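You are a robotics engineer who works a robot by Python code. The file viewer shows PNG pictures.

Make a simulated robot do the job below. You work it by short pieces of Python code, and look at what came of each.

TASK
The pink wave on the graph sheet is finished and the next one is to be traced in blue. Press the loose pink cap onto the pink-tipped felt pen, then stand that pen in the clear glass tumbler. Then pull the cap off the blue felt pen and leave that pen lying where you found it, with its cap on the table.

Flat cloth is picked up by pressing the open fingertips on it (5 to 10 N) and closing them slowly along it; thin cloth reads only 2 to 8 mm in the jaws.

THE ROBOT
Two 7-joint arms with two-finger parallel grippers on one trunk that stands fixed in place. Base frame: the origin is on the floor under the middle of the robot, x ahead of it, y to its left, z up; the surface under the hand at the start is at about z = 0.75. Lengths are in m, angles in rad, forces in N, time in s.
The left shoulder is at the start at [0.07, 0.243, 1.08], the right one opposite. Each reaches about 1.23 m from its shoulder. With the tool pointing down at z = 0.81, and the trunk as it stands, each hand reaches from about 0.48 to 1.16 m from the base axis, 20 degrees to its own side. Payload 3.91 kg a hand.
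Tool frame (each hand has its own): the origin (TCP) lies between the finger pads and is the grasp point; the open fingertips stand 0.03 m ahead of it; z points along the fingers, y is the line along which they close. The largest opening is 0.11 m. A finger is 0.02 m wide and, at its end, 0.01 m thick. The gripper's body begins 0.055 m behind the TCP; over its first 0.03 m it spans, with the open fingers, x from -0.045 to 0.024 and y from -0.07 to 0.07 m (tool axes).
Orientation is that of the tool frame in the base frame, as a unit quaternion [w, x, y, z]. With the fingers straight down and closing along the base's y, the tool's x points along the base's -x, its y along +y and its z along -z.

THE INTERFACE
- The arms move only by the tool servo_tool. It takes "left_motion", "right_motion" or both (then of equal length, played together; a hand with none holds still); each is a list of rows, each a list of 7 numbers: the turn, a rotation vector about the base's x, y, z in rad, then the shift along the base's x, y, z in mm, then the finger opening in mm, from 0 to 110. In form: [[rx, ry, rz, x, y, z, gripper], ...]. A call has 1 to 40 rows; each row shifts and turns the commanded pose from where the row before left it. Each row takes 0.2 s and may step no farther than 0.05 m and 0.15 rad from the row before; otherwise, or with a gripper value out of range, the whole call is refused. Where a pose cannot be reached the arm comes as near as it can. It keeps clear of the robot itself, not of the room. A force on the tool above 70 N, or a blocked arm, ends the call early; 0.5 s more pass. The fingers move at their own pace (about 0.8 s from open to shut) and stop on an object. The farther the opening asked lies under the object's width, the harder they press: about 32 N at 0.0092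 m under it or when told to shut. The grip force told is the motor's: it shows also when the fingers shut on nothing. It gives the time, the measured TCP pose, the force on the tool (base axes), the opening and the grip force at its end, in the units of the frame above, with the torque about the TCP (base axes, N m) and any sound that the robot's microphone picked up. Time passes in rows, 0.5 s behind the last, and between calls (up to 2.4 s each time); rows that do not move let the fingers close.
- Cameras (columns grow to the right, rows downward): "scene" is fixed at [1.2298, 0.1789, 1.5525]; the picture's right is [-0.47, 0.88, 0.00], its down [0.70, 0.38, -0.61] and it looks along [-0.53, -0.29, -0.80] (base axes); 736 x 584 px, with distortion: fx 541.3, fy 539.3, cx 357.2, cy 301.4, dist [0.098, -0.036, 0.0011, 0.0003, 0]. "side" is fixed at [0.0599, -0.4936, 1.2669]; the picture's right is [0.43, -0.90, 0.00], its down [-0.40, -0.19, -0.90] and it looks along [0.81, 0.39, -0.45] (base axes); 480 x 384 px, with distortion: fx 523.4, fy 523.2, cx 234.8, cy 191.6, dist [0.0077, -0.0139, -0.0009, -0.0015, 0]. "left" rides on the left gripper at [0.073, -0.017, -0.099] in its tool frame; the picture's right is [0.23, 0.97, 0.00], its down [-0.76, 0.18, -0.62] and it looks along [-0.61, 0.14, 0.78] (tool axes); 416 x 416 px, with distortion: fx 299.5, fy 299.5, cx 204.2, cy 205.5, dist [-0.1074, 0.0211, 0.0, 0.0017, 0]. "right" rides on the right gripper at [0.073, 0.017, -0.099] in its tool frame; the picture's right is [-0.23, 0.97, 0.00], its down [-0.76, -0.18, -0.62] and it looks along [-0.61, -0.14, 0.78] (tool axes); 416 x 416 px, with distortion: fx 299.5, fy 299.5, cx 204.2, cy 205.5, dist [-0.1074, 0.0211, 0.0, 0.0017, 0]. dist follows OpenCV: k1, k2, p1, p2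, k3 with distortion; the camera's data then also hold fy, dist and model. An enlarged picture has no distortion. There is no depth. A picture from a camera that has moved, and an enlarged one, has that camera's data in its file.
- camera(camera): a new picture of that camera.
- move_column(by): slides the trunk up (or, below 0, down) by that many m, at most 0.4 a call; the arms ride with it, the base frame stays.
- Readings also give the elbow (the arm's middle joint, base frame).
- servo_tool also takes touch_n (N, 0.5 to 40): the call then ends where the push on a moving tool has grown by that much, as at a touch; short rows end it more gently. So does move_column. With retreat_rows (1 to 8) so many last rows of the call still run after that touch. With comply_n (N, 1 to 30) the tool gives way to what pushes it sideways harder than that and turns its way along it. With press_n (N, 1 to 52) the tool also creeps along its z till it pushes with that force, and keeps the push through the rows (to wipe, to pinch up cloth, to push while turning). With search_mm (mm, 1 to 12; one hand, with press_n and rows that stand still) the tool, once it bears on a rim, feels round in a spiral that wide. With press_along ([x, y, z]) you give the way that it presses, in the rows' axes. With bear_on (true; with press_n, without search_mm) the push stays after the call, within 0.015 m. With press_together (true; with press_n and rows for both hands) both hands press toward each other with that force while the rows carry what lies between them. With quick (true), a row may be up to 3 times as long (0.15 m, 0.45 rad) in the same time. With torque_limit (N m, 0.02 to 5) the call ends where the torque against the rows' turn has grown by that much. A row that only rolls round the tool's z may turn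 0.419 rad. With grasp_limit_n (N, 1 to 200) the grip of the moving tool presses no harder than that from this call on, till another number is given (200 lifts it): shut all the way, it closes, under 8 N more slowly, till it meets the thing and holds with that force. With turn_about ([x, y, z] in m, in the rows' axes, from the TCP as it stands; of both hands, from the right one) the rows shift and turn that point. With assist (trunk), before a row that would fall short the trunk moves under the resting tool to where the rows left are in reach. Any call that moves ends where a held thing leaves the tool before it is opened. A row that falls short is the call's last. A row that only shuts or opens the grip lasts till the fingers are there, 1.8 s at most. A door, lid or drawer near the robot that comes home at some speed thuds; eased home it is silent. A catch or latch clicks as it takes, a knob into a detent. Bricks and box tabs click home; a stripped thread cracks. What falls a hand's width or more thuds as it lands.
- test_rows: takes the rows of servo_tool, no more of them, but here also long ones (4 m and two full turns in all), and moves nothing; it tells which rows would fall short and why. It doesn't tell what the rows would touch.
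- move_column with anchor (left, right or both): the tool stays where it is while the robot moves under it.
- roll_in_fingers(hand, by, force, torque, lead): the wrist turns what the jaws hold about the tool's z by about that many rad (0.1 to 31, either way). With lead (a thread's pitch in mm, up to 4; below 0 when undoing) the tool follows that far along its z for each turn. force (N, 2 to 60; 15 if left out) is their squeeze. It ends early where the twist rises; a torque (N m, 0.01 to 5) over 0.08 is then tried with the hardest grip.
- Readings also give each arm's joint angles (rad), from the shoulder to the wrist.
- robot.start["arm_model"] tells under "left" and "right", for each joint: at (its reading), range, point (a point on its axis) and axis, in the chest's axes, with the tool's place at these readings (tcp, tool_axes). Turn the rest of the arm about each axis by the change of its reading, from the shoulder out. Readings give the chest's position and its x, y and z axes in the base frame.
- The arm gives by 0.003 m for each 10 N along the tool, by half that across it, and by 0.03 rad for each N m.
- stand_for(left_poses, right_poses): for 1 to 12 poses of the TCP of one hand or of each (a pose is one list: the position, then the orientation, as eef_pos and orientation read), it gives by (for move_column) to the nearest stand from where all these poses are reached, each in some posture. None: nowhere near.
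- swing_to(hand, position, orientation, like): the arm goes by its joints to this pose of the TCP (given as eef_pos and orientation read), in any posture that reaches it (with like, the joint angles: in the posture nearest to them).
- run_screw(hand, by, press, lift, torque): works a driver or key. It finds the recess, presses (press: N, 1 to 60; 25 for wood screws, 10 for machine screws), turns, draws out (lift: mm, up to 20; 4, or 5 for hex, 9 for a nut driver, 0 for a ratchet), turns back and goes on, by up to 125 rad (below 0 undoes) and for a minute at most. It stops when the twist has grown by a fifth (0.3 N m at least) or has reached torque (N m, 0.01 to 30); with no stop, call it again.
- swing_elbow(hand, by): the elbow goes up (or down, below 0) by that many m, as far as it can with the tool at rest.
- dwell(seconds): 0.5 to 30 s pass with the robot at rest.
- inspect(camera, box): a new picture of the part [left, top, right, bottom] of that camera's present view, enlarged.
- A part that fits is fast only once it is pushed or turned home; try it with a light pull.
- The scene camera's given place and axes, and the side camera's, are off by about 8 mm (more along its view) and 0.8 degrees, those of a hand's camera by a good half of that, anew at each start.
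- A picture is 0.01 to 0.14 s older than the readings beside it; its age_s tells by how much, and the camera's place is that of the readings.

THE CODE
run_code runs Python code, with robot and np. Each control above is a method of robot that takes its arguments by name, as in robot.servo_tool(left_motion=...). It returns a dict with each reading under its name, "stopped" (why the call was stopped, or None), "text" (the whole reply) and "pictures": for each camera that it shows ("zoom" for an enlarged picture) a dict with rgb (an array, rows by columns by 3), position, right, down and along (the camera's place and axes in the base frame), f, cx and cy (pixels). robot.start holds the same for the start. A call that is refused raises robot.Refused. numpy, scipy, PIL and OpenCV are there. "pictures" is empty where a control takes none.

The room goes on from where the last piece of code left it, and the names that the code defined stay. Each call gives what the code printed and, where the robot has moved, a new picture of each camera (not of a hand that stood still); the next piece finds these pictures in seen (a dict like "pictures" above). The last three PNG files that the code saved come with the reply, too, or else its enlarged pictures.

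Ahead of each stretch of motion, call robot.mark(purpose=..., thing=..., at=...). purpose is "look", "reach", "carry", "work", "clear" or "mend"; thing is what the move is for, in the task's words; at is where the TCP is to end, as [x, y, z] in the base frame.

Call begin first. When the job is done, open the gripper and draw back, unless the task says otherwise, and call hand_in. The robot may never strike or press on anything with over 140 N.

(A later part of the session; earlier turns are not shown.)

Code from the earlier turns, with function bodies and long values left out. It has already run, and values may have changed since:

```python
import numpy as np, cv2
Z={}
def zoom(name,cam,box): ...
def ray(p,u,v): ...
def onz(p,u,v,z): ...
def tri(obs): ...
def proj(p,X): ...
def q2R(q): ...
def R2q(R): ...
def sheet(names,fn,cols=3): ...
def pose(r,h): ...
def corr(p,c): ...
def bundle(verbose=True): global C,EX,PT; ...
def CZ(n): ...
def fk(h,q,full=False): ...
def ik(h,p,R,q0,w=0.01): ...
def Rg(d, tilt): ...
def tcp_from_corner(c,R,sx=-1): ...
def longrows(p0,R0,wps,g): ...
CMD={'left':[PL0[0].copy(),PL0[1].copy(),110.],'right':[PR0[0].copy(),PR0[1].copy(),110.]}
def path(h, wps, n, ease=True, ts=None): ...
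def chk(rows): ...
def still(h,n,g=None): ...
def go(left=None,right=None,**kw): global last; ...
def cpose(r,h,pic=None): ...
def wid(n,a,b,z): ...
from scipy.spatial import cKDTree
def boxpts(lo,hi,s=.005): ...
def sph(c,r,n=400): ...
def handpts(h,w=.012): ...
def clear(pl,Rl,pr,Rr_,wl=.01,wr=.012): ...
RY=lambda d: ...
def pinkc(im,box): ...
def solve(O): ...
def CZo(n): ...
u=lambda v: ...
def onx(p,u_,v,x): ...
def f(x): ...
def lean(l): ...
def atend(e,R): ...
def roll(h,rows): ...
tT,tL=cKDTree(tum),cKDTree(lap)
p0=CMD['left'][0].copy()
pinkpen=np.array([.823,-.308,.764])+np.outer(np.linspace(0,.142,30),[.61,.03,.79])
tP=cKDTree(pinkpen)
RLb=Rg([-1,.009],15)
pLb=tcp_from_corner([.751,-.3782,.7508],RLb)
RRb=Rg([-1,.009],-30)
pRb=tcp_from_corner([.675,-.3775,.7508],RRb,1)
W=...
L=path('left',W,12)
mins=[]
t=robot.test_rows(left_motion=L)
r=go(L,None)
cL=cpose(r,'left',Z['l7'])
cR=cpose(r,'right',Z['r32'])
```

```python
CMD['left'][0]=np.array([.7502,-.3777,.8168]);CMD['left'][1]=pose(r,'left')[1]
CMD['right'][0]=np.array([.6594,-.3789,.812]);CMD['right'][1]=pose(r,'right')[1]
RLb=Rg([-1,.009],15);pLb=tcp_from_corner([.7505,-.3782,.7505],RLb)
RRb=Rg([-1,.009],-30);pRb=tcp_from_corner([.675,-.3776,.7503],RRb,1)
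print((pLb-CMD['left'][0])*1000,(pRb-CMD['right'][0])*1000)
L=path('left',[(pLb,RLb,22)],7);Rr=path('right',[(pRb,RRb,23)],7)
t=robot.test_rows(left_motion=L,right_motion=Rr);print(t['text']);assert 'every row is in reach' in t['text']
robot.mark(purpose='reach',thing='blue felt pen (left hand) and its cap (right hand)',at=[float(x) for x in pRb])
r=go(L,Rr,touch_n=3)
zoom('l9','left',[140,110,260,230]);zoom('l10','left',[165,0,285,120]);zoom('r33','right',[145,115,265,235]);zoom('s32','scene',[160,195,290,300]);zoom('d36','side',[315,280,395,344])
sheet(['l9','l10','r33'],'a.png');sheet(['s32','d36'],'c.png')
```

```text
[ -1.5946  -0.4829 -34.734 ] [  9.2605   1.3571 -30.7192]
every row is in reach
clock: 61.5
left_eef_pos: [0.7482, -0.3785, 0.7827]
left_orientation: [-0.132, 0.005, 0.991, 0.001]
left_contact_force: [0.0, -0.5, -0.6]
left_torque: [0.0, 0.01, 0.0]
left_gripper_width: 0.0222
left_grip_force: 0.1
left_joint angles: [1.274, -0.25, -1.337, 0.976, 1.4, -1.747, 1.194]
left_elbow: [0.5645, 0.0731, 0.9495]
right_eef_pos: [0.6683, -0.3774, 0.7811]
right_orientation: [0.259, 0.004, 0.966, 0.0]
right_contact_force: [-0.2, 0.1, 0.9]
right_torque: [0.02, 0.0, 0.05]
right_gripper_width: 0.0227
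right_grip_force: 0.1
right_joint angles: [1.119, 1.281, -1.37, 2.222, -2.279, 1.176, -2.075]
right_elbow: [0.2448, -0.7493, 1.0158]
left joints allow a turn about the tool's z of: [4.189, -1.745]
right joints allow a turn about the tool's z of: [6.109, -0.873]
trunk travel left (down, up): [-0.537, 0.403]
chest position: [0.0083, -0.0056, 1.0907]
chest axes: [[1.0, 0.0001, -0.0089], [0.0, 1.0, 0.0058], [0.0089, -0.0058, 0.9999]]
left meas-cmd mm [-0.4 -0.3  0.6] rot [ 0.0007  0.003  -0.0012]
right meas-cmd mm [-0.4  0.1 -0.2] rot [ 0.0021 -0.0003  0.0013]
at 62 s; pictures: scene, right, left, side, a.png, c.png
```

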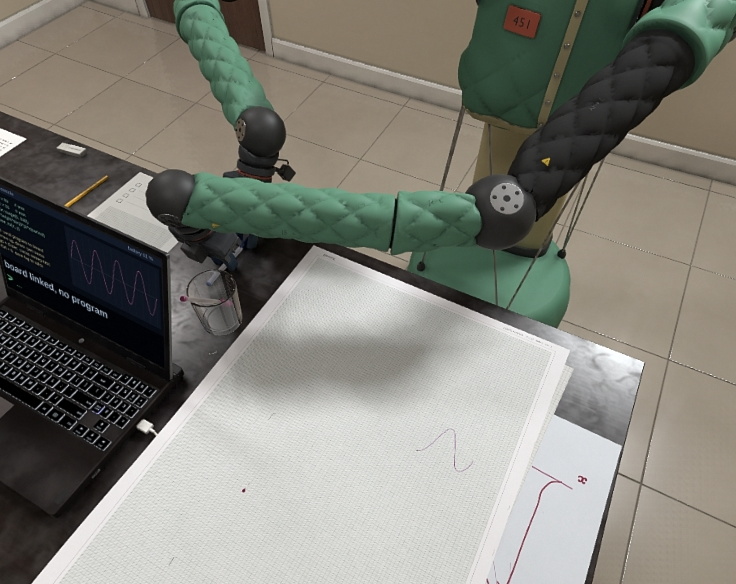

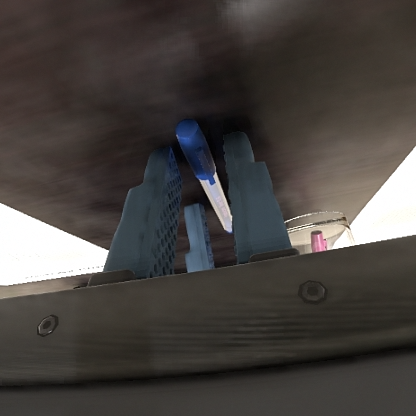

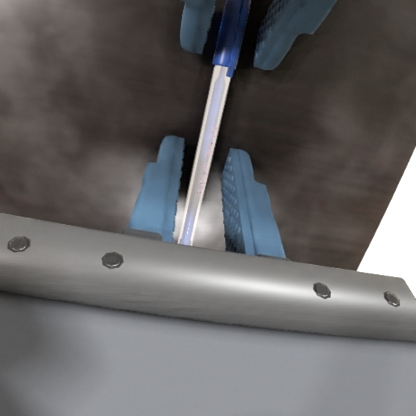

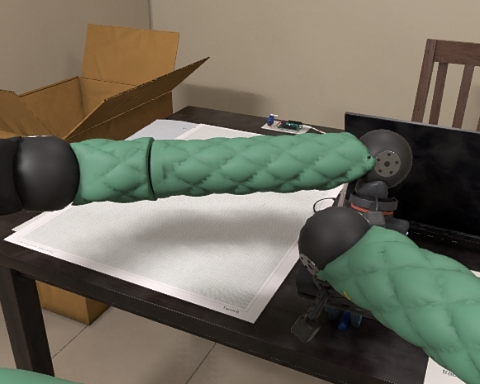

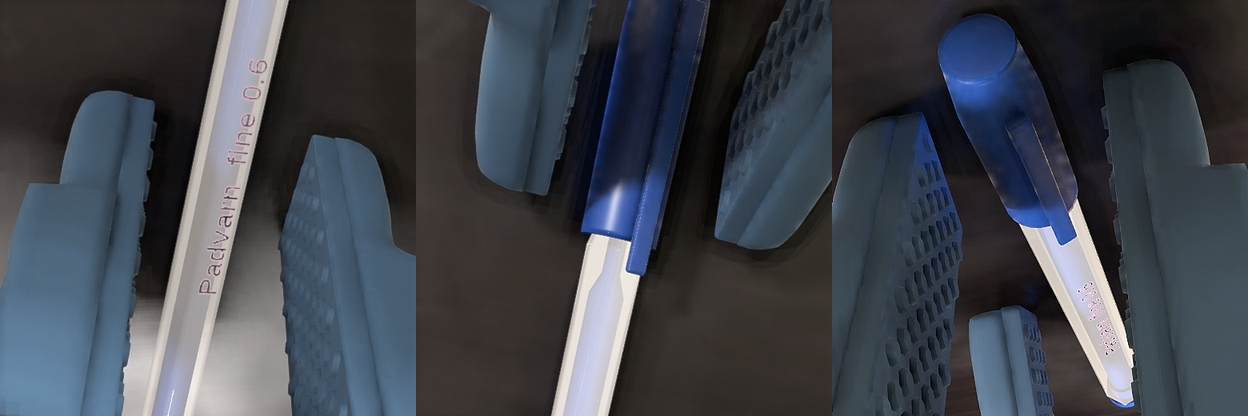

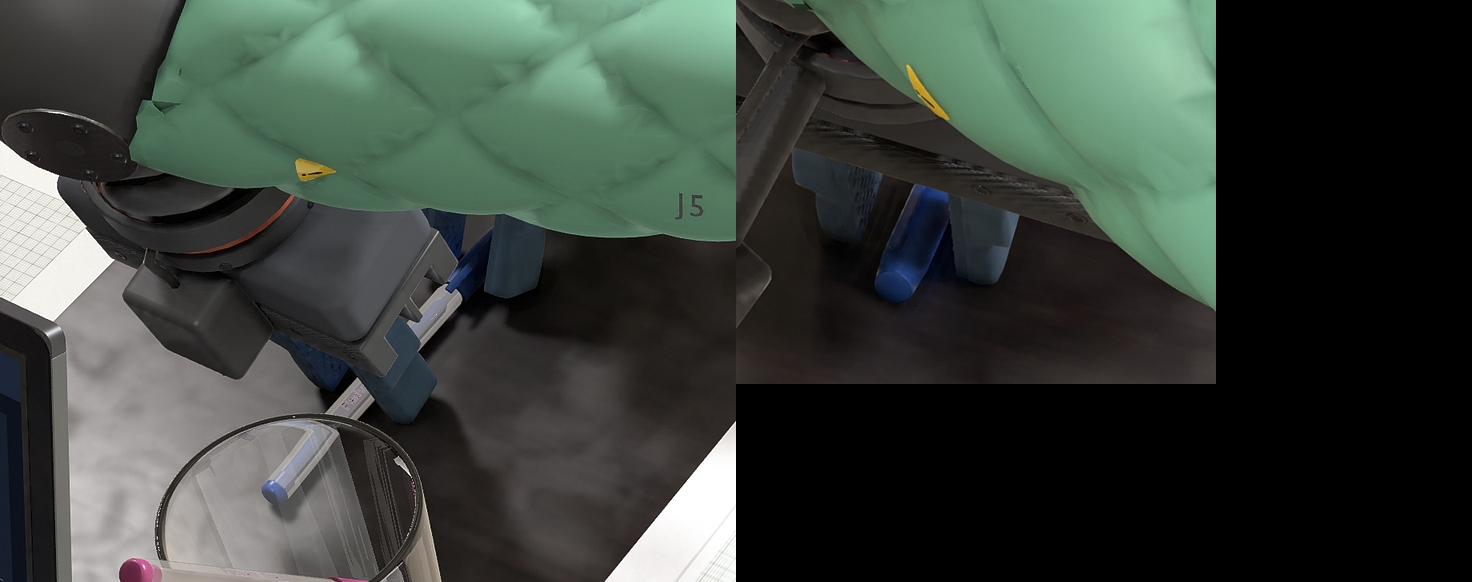

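```python
robot.mark(purpose='reach',thing='blue felt pen (left hand) and its cap (right hand)',at=[float(x) for x in pRb])
r=go(still('left',1,0),still('right',1,0),grasp_limit_n=14)
assert .007<r['left_gripper_width']<.0105 and .0095<r['right_gripper_width']<.013
p0=CMD['right'][0].copy();pe=p0+[-.043,.0002,.0006]
Rr=[[0,0,0]+[float(x) for x in (pe-p0)*1000*s/43]+[0.] for s in (1.5,2,2.5,3,4,5,6,6,6,4,3)]
robot.mark(purpose='work',thing='cap of the blue felt pen, pulled off',at=[float(x) for x in pe])
r=go(None,Rr)
zoom('l11','left',[140,0,300,160]);zoom('r34','right',[145,115,265,235]);zoom('d37','side',[305,300,385,364])
sheet(['l11','r34','d37'],'a.png')
```

```text
clock: 63.0
left_eef_pos: [0.7478, -0.3786, 0.7827]
left_orientation: [-0.134, 0.006, 0.991, 0.001]
left_contact_force: [-1.5, 1.3, -0.1]
left_mean force: [-0.98, 0.03, -0.26]
left_torque: [0.02, 0.02, -0.05]
left_gripper_width: 0.0075
left_grip_force: 24.6
left_joint angles: [1.272, -0.25, -1.335, 0.974, 1.401, -1.749, 1.192]
left_elbow: [0.5638, 0.0753, 0.9475]
right_eef_pos: [0.6696, -0.3784, 0.7812]
right_orientation: [0.261, 0.004, 0.965, -0.002]
right_contact_force: [2.4, -0.3, 2.6]
right_mean force: [0.82, -0.2, 0.75]
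right_torque: [-0.02, -0.13, 0.01]
right_gripper_width: 0.0104
right_grip_force: 14.9
right_joint angles: [1.119, 1.279, -1.37, 2.222, -2.285, 1.178, -2.073]
right_elbow: [0.2448, -0.7493, 1.0158]
left joints allow a turn about the tool's z of: [4.189, -1.745]
right joints allow a turn about the tool's z of: [6.109, -0.873]
trunk travel left (down, up): [-0.537, 0.403]
chest position: [0.0084, -0.0057, 1.0907]
chest axes: [[1.0, 0.0, -0.0089], [0.0, 1.0, 0.0059], [0.0089, -0.0059, 0.9999]]
left meas-cmd mm [-0.8 -0.4  0.6] rot [ 0.0004  0.007  -0.0032]
right meas-cmd mm [ 0.9 -0.9 -0.1] rot [-0.0018 -0.0047  0.0002]
clock: 65.4
left_eef_pos: [0.7482, -0.3788, 0.7829]
left_orientation: [-0.133, 0.005, 0.991, 0.0]
left_contact_force: [0.2, 0.4, -0.1]
left_torque: [-0.01, 0.05, -0.01]
left_gripper_width: 0.0075
left_grip_force: 24.7
left_joint angles: [1.272, -0.25, -1.335, 0.974, 1.401, -1.747, 1.192]
left_elbow: [0.5638, 0.0753, 0.9475]
right_eef_pos: [0.626, -0.3759, 0.7808]
right_orientation: [0.26, 0.004, 0.966, -0.001]
right_contact_force: [1.5, -0.2, 1.5]
right_torque: [0.01, -0.06, 0.0]
right_gripper_width: 0.0104
right_grip_force: 14.9
right_joint angles: [1.089, 1.337, -1.37, 2.309, -2.313, 1.18, -2.033]
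right_elbow: [0.2161, -0.7603, 1.0232]
right joints allow a turn about the tool's z of: [6.109, -0.873]
trunk travel left (down, up): [-0.537, 0.403]
chest position: [0.008, -0.0057, 1.0908]
chest axes: [[1.0, 0.0001, -0.0086], [-0.0001, 1.0, 0.0059], [0.0086, -0.0059, 0.9999]]
heard: pop
left meas-cmd mm [-0.4 -0.6  0.8] rot [-0.0013  0.005  -0.0009]
right meas-cmd mm [ 0.3  1.4 -1.1] rot [ 0.0001 -0.0022  0.0008]
at 65 s; pictures: scene, right, left, side, a.png
```

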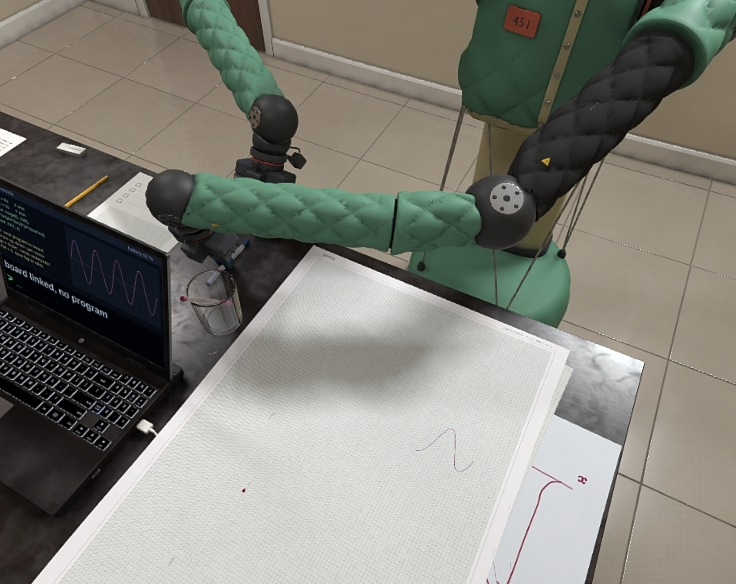

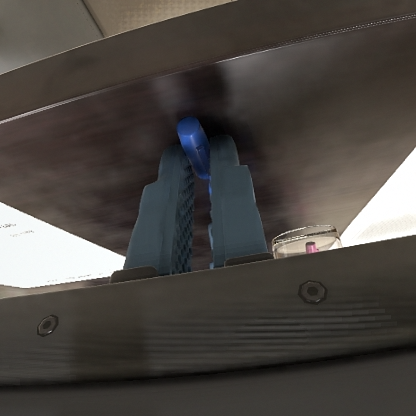

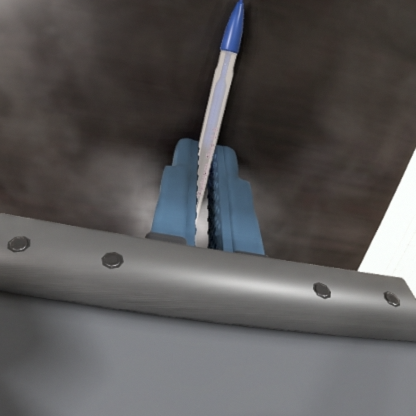

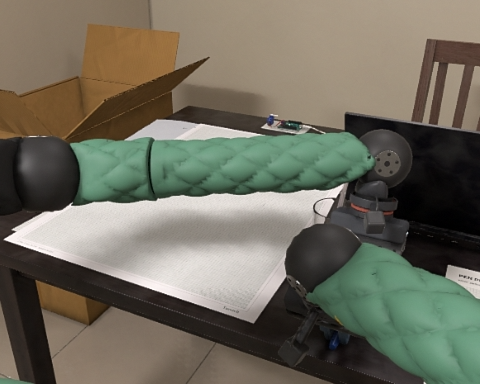

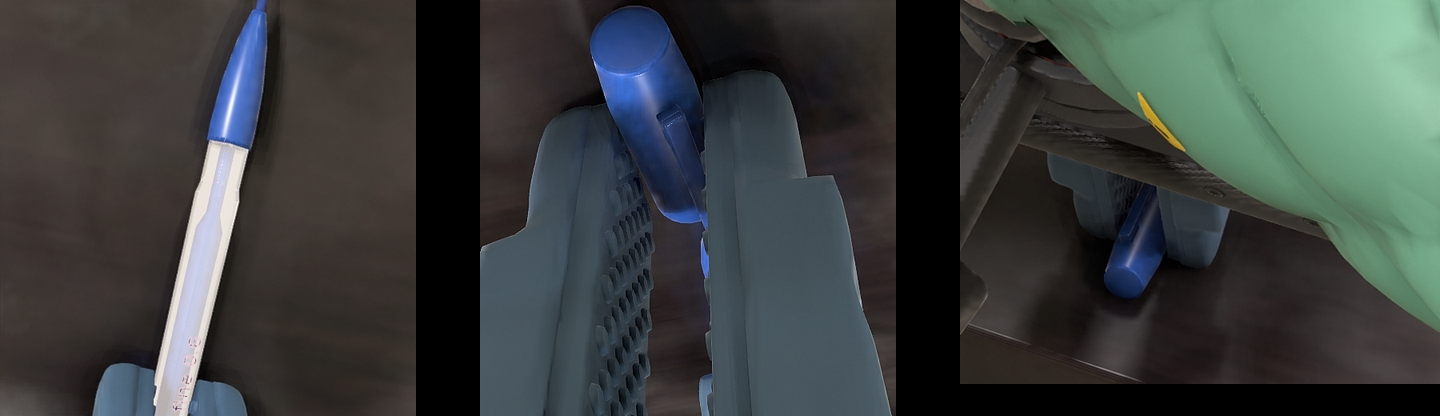

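```python
zoom('l12','left',[150,120,270,240]);zoom('s33','scene',[190,235,270,298])
print([proj(CZ('s33'),x).round(0) for x in ([.7985,-.3786,.7552],[.72,-.378,.7552],[.72,-.378,.760],[.7985,-.3786,.760])])
print([proj(CZ('l11'),x).round(0) for x in ([.6865,-.3777,.7552],[.6865,-.3777,.760],[.665,-.3775,.7545])])
print(onz(CZ('l11'),229,144,.7552),onz(CZ('l11'),260,11,.7545))
```

```text
[array([161., 452.]), array([391., 199.]), array([386., 184.]), array([155., 437.])]
[array([227., 142.]), array([230., 140.]), array([256.,   9.])]
[ 0.6867 -0.3772  0.7552] [ 0.6652 -0.3767  0.7545]
at 65 s; pictures: 181_zoom.png, 182_zoom.png
```

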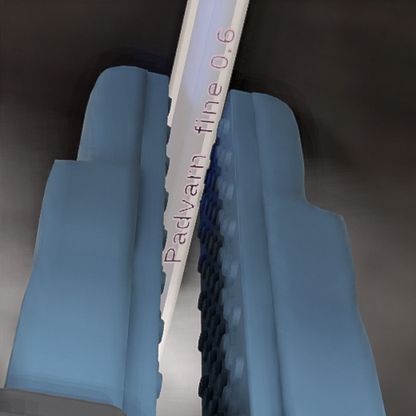

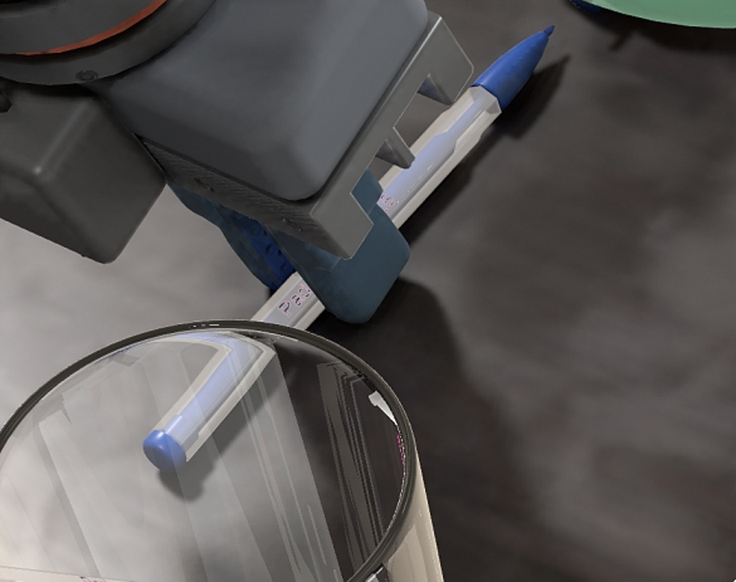

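```python
p0,R0=CMD['right'][0].copy(),CMD['right'][1];pe=p0+[.034,-.052,0]
Rr=path('right',[(p0+[0,-.012,.007],R0,0),(p0+[.020,-.044,.009],R0,0),(pe+[-.001,.0005,.003],R0,0),(pe,R0,0)],9,ts=[.25,.65,.88,1])
print(min(clear(*pose(r,'left'),p,R) for p,R in roll('right',Rr)),chk(Rr))
t=robot.test_rows(right_motion=Rr);assert 'every row is in reach' in t['text']
robot.mark(purpose='carry',thing='cap of the blue felt pen, onto the table',at=[float(x) for x in pe])
r=go(None,Rr)
zoom('r35','right',[145,105,265,225])
```

```text
0.0338514005504361 (np.float64(0.0), np.float64(15.1))
clock: 68.1
left_eef_pos: [0.7482, -0.3788, 0.7828]
left_orientation: [-0.133, 0.005, 0.991, 0.0]
left_contact_force: [0.3, 0.7, -0.2]
left_torque: [0.02, -0.04, 0.01]
left_gripper_width: 0.0075
left_grip_force: 24.6
left_joint angles: [1.272, -0.25, -1.333, 0.974, 1.401, -1.747, 1.192]
left_elbow: [0.5638, 0.0753, 0.9475]
right_eef_pos: [0.6614, -0.4297, 0.7819]
right_orientation: [0.259, 0.003, 0.966, -0.002]
right_contact_force: [-0.7, -2.2, 2.2]
right_torque: [-0.03, -0.09, -0.09]
right_gripper_width: 0.0104
right_grip_force: 14.8
right_joint angles: [1.091, 1.37, -1.347, 2.204, -2.239, 1.103, -2.159]
right_elbow: [0.1996, -0.7665, 1.0312]
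right joints allow a turn about the tool's z of: [5.236, -0.873]
trunk travel left (down, up): [-0.537, 0.403]
chest position: [0.008, -0.006, 1.0907]
chest axes: [[1.0, 0.0001, -0.0086], [0.0, 1.0, 0.0062], [0.0086, -0.0062, 0.9999]]
left meas-cmd mm [-0.4 -0.6  0.7] rot [-0.0013  0.005  -0.0009]
right meas-cmd mm [ 1.7 -0.4  0. ] rot [-0.0023 -0.0003  0.0022]
at 68 s; pictures: scene, right, side, 185_zoom.png
```

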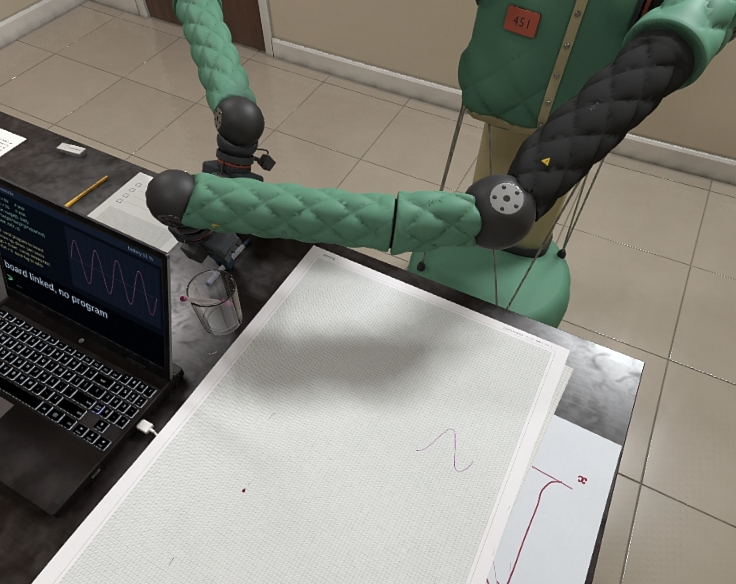

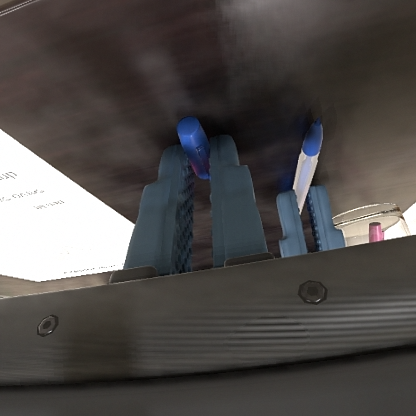

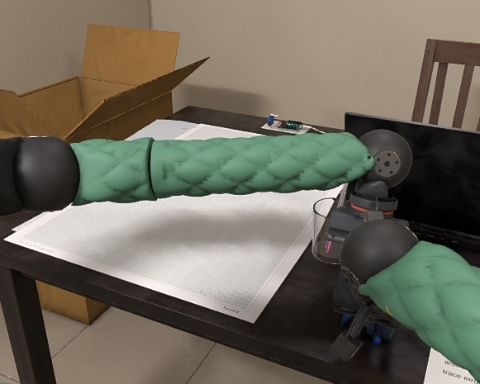

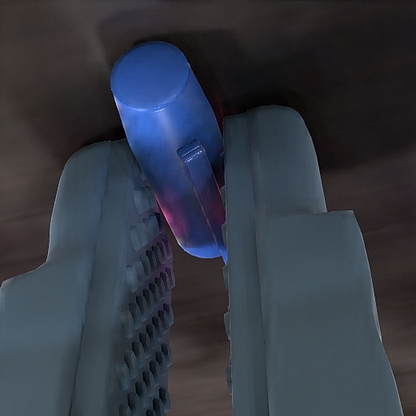

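```python
pl0,Rl0=CMD['left'][0].copy(),CMD['left'][1];pr0,Rr0=CMD['right'][0].copy(),CMD['right'][1]
L=still('left',1,15)+still('left',1,24);Rr=still('right',1,17)+still('right',1,26)
CMD['left'][2]=24;CMD['right'][2]=26
pLe=np.array([.72,-.14,.97]);pRe=np.array([.61,-.47,.96])
L+=path('left',[(pl0+[-.002,0,.035],Rl0,26),(pl0+[-.008,.025,.125],Rg([-1,0],8),45),(pLe,Rg([-1,0],0),80)],14,ts=[.17,.48,1])
Rr+=path('right',[(pr0+[-.012,0,.035],Rr0,28),(pr0+[-.04,-.02,.115],Rg([-1,0],-24),50),(pRe,Rg([-1,0],-12),80)],14,ts=[.17,.55,1])
mins=[]
for (pl,Rl),(pr,R_),a_,b_ in zip(roll('left',L),roll('right',Rr),L,Rr):
    HL=handpts('left',a_[6]/1000)@Rl.T+pl
    mins.append([clear(pl,Rl,pr,R_,a_[6]/1000,b_[6]/1000),tT.query(HL)[0].min(),tP.query(HL)[0].min(),tL.query(HL)[0].min()])
print(np.array(mins).min(0),np.array(mins)[:,1].round(3),chk(L),chk(Rr))
t=robot.test_rows(left_motion=L,right_motion=Rr);print(t['text']);assert 'every row is in reach' in t['text'] and np.array(mins).min()>.014
robot.mark(purpose='clear',thing='blue felt pen and its cap, lying on the table',at=[float(x) for x in pLe])
r=go(L,Rr)
zoom('s34','scene',[165,205,285,345]);zoom('d38','side',[295,165,415,350]);zoom('r36','right',[130,20,380,270])
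```

```text
[0.0339 0.0168 0.0677 0.062 ] [0.017 0.017 0.018 0.021 0.028 0.048 0.063 0.066 0.073 0.083 0.097 0.106
 0.12  0.137 0.152 0.16 ] (np.float64(0.035), np.float64(44.6)) (np.float64(0.041), np.float64(21.7))
every row is in reach
clock: 73.2
left_eef_pos: [0.7191, -0.1408, 0.9708]
left_orientation: [-0.003, 0.001, 1.0, 0.002]
left_contact_force: [-0.7, 0.0, 0.2]
left_torque: [-0.02, -0.01, 0.02]
left_gripper_width: 0.0795
left_grip_force: 0.1
left_joint angles: [1.548, 0.26, -1.401, 1.688, 1.566, -1.733, 1.424]
left_elbow: [0.6003, 0.3445, 1.0868]
right_eef_pos: [0.6104, -0.4698, 0.9589]
right_orientation: [0.103, -0.002, 0.995, 0.0]
right_contact_force: [1.0, 0.4, -0.5]
right_torque: [-0.01, 0.02, -0.03]
right_gripper_width: 0.0801
right_grip_force: 0.1
right_joint angles: [1.344, 1.44, -1.199, 2.19, -1.656, 1.55, -2.407]
right_elbow: [0.1741, -0.7752, 1.0809]
left joints allow a turn about the tool's z of: [4.363, -1.571]
right joints allow a turn about the tool's z of: [5.411, -0.524]
trunk travel left (down, up): [-0.537, 0.403]
chest position: [0.0091, -0.0045, 1.0929]
chest axes: [[1.0, 0.0, -0.0086], [0.0, 1.0, 0.0042], [0.0086, -0.0042, 1.0]]
left meas-cmd mm [-0.9 -0.8  0.8] rot [ 0.004  0.006 -0.002]
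right meas-cmd mm [ 0.4  0.2 -1.1] rot [-0.0004  0.0031  0.004 ]
at 73 s; pictures: scene, right, left, side, 189_zoom.png, 190_zoom.png, 191_zoom.png
```

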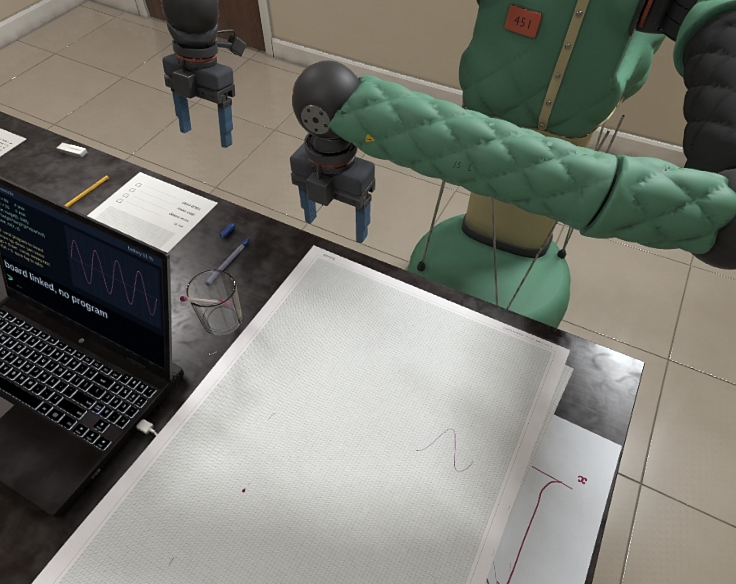

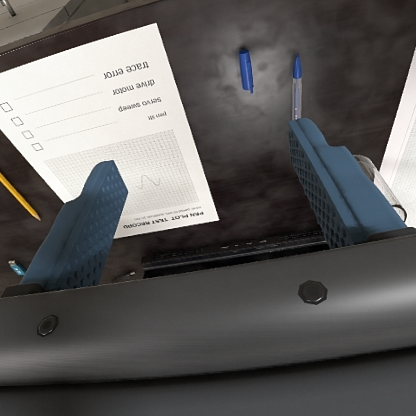

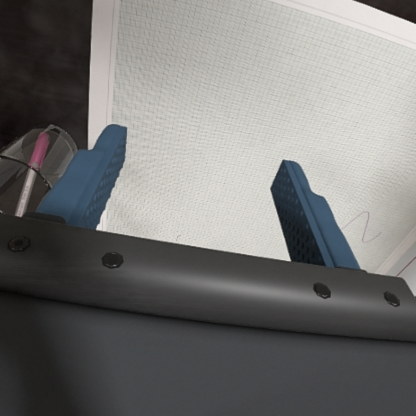

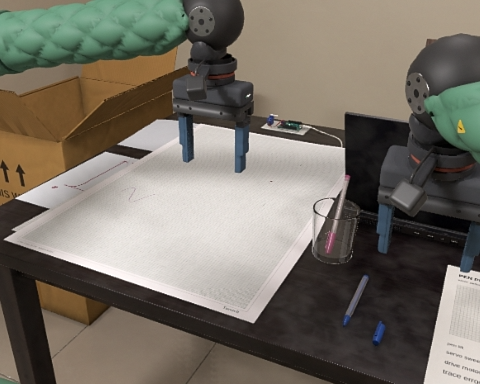

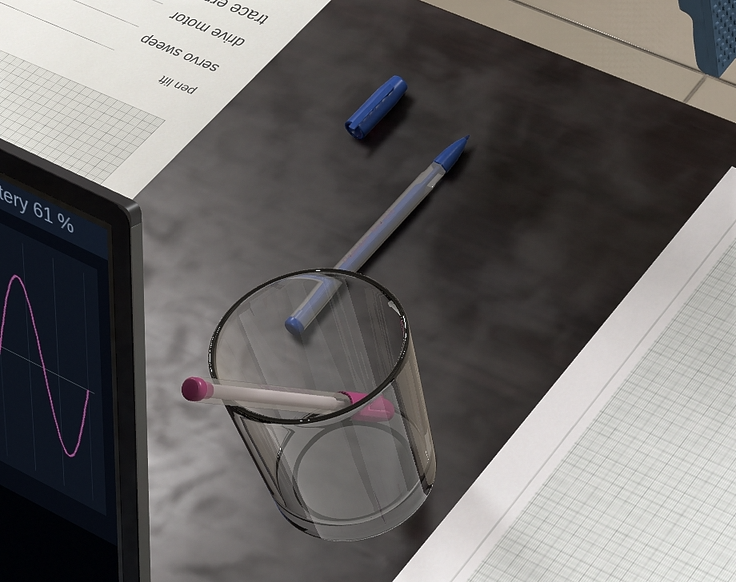

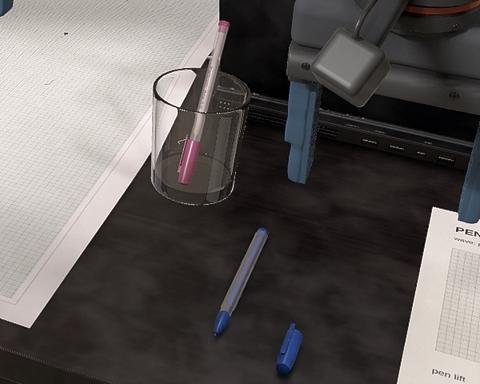

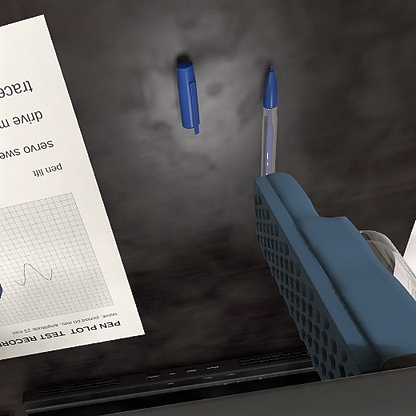

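```python
a,_=tri([(CZ('s34'),193,389),(CZ('d38'),225,23)]);b,_=tri([(CZ('s34'),390,409),(CZ('d38'),185,182)])
print('pink top',a,'bottom',b,'length',np.linalg.norm(a-b),'lean',np.degrees(np.arccos((a-b)[2]/np.linalg.norm(a-b))))
print('blue rear',onz(CZ('s34'),294,325,.7552),'was',PT['blueend'],'tip',onz(CZ('s34'),468,136,.7545),'cap',onz(CZ('s34'),377,107,.7555))
zoom('s35','scene',[165,205,285,345]);zoom('d39','side',[305,170,375,265])
d=np.abs(cv2.GaussianBlur(Z['s35']['rgb'],(5,5),0).astype(int)-cv2.GaussianBlur(Z['s34']['rgb'],(5,5),0).astype(int)).max(2);print('changed pixels',(d>30).sum())
```

```text
pink top [ 0.9075 -0.3084  0.8782] bottom [ 0.822  -0.3071  0.7664] length 0.14074222284448423 lean 37.427716338401446
blue rear [ 0.7971 -0.3797  0.7552] was [ 0.7986 -0.3793  0.7554] tip [ 0.6621 -0.3782  0.7545] cap [ 0.6673 -0.4283  0.7555]
changed pixels 0
at 73 s; pictures: 193_zoom.png, 194_zoom.png
```

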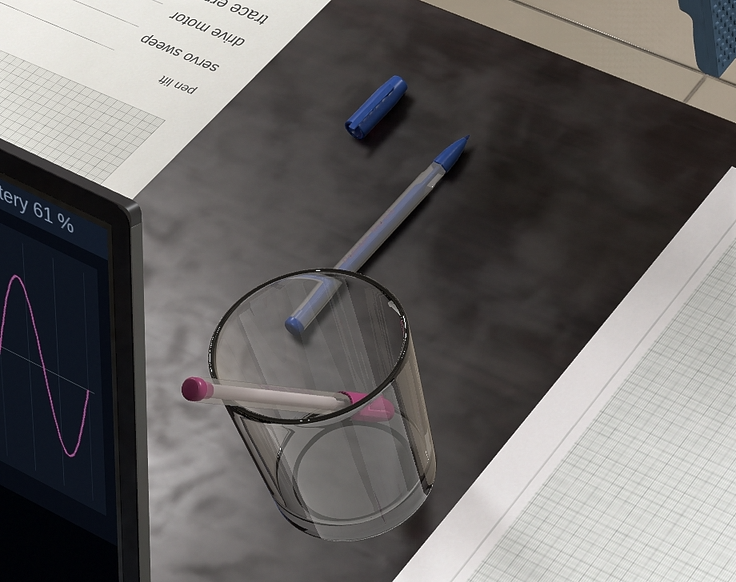

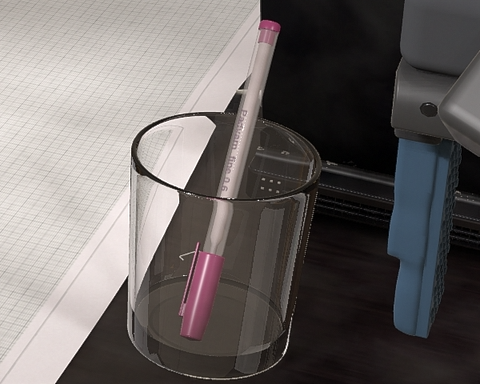

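Request:
hand_in()

```text
Handed in.
```

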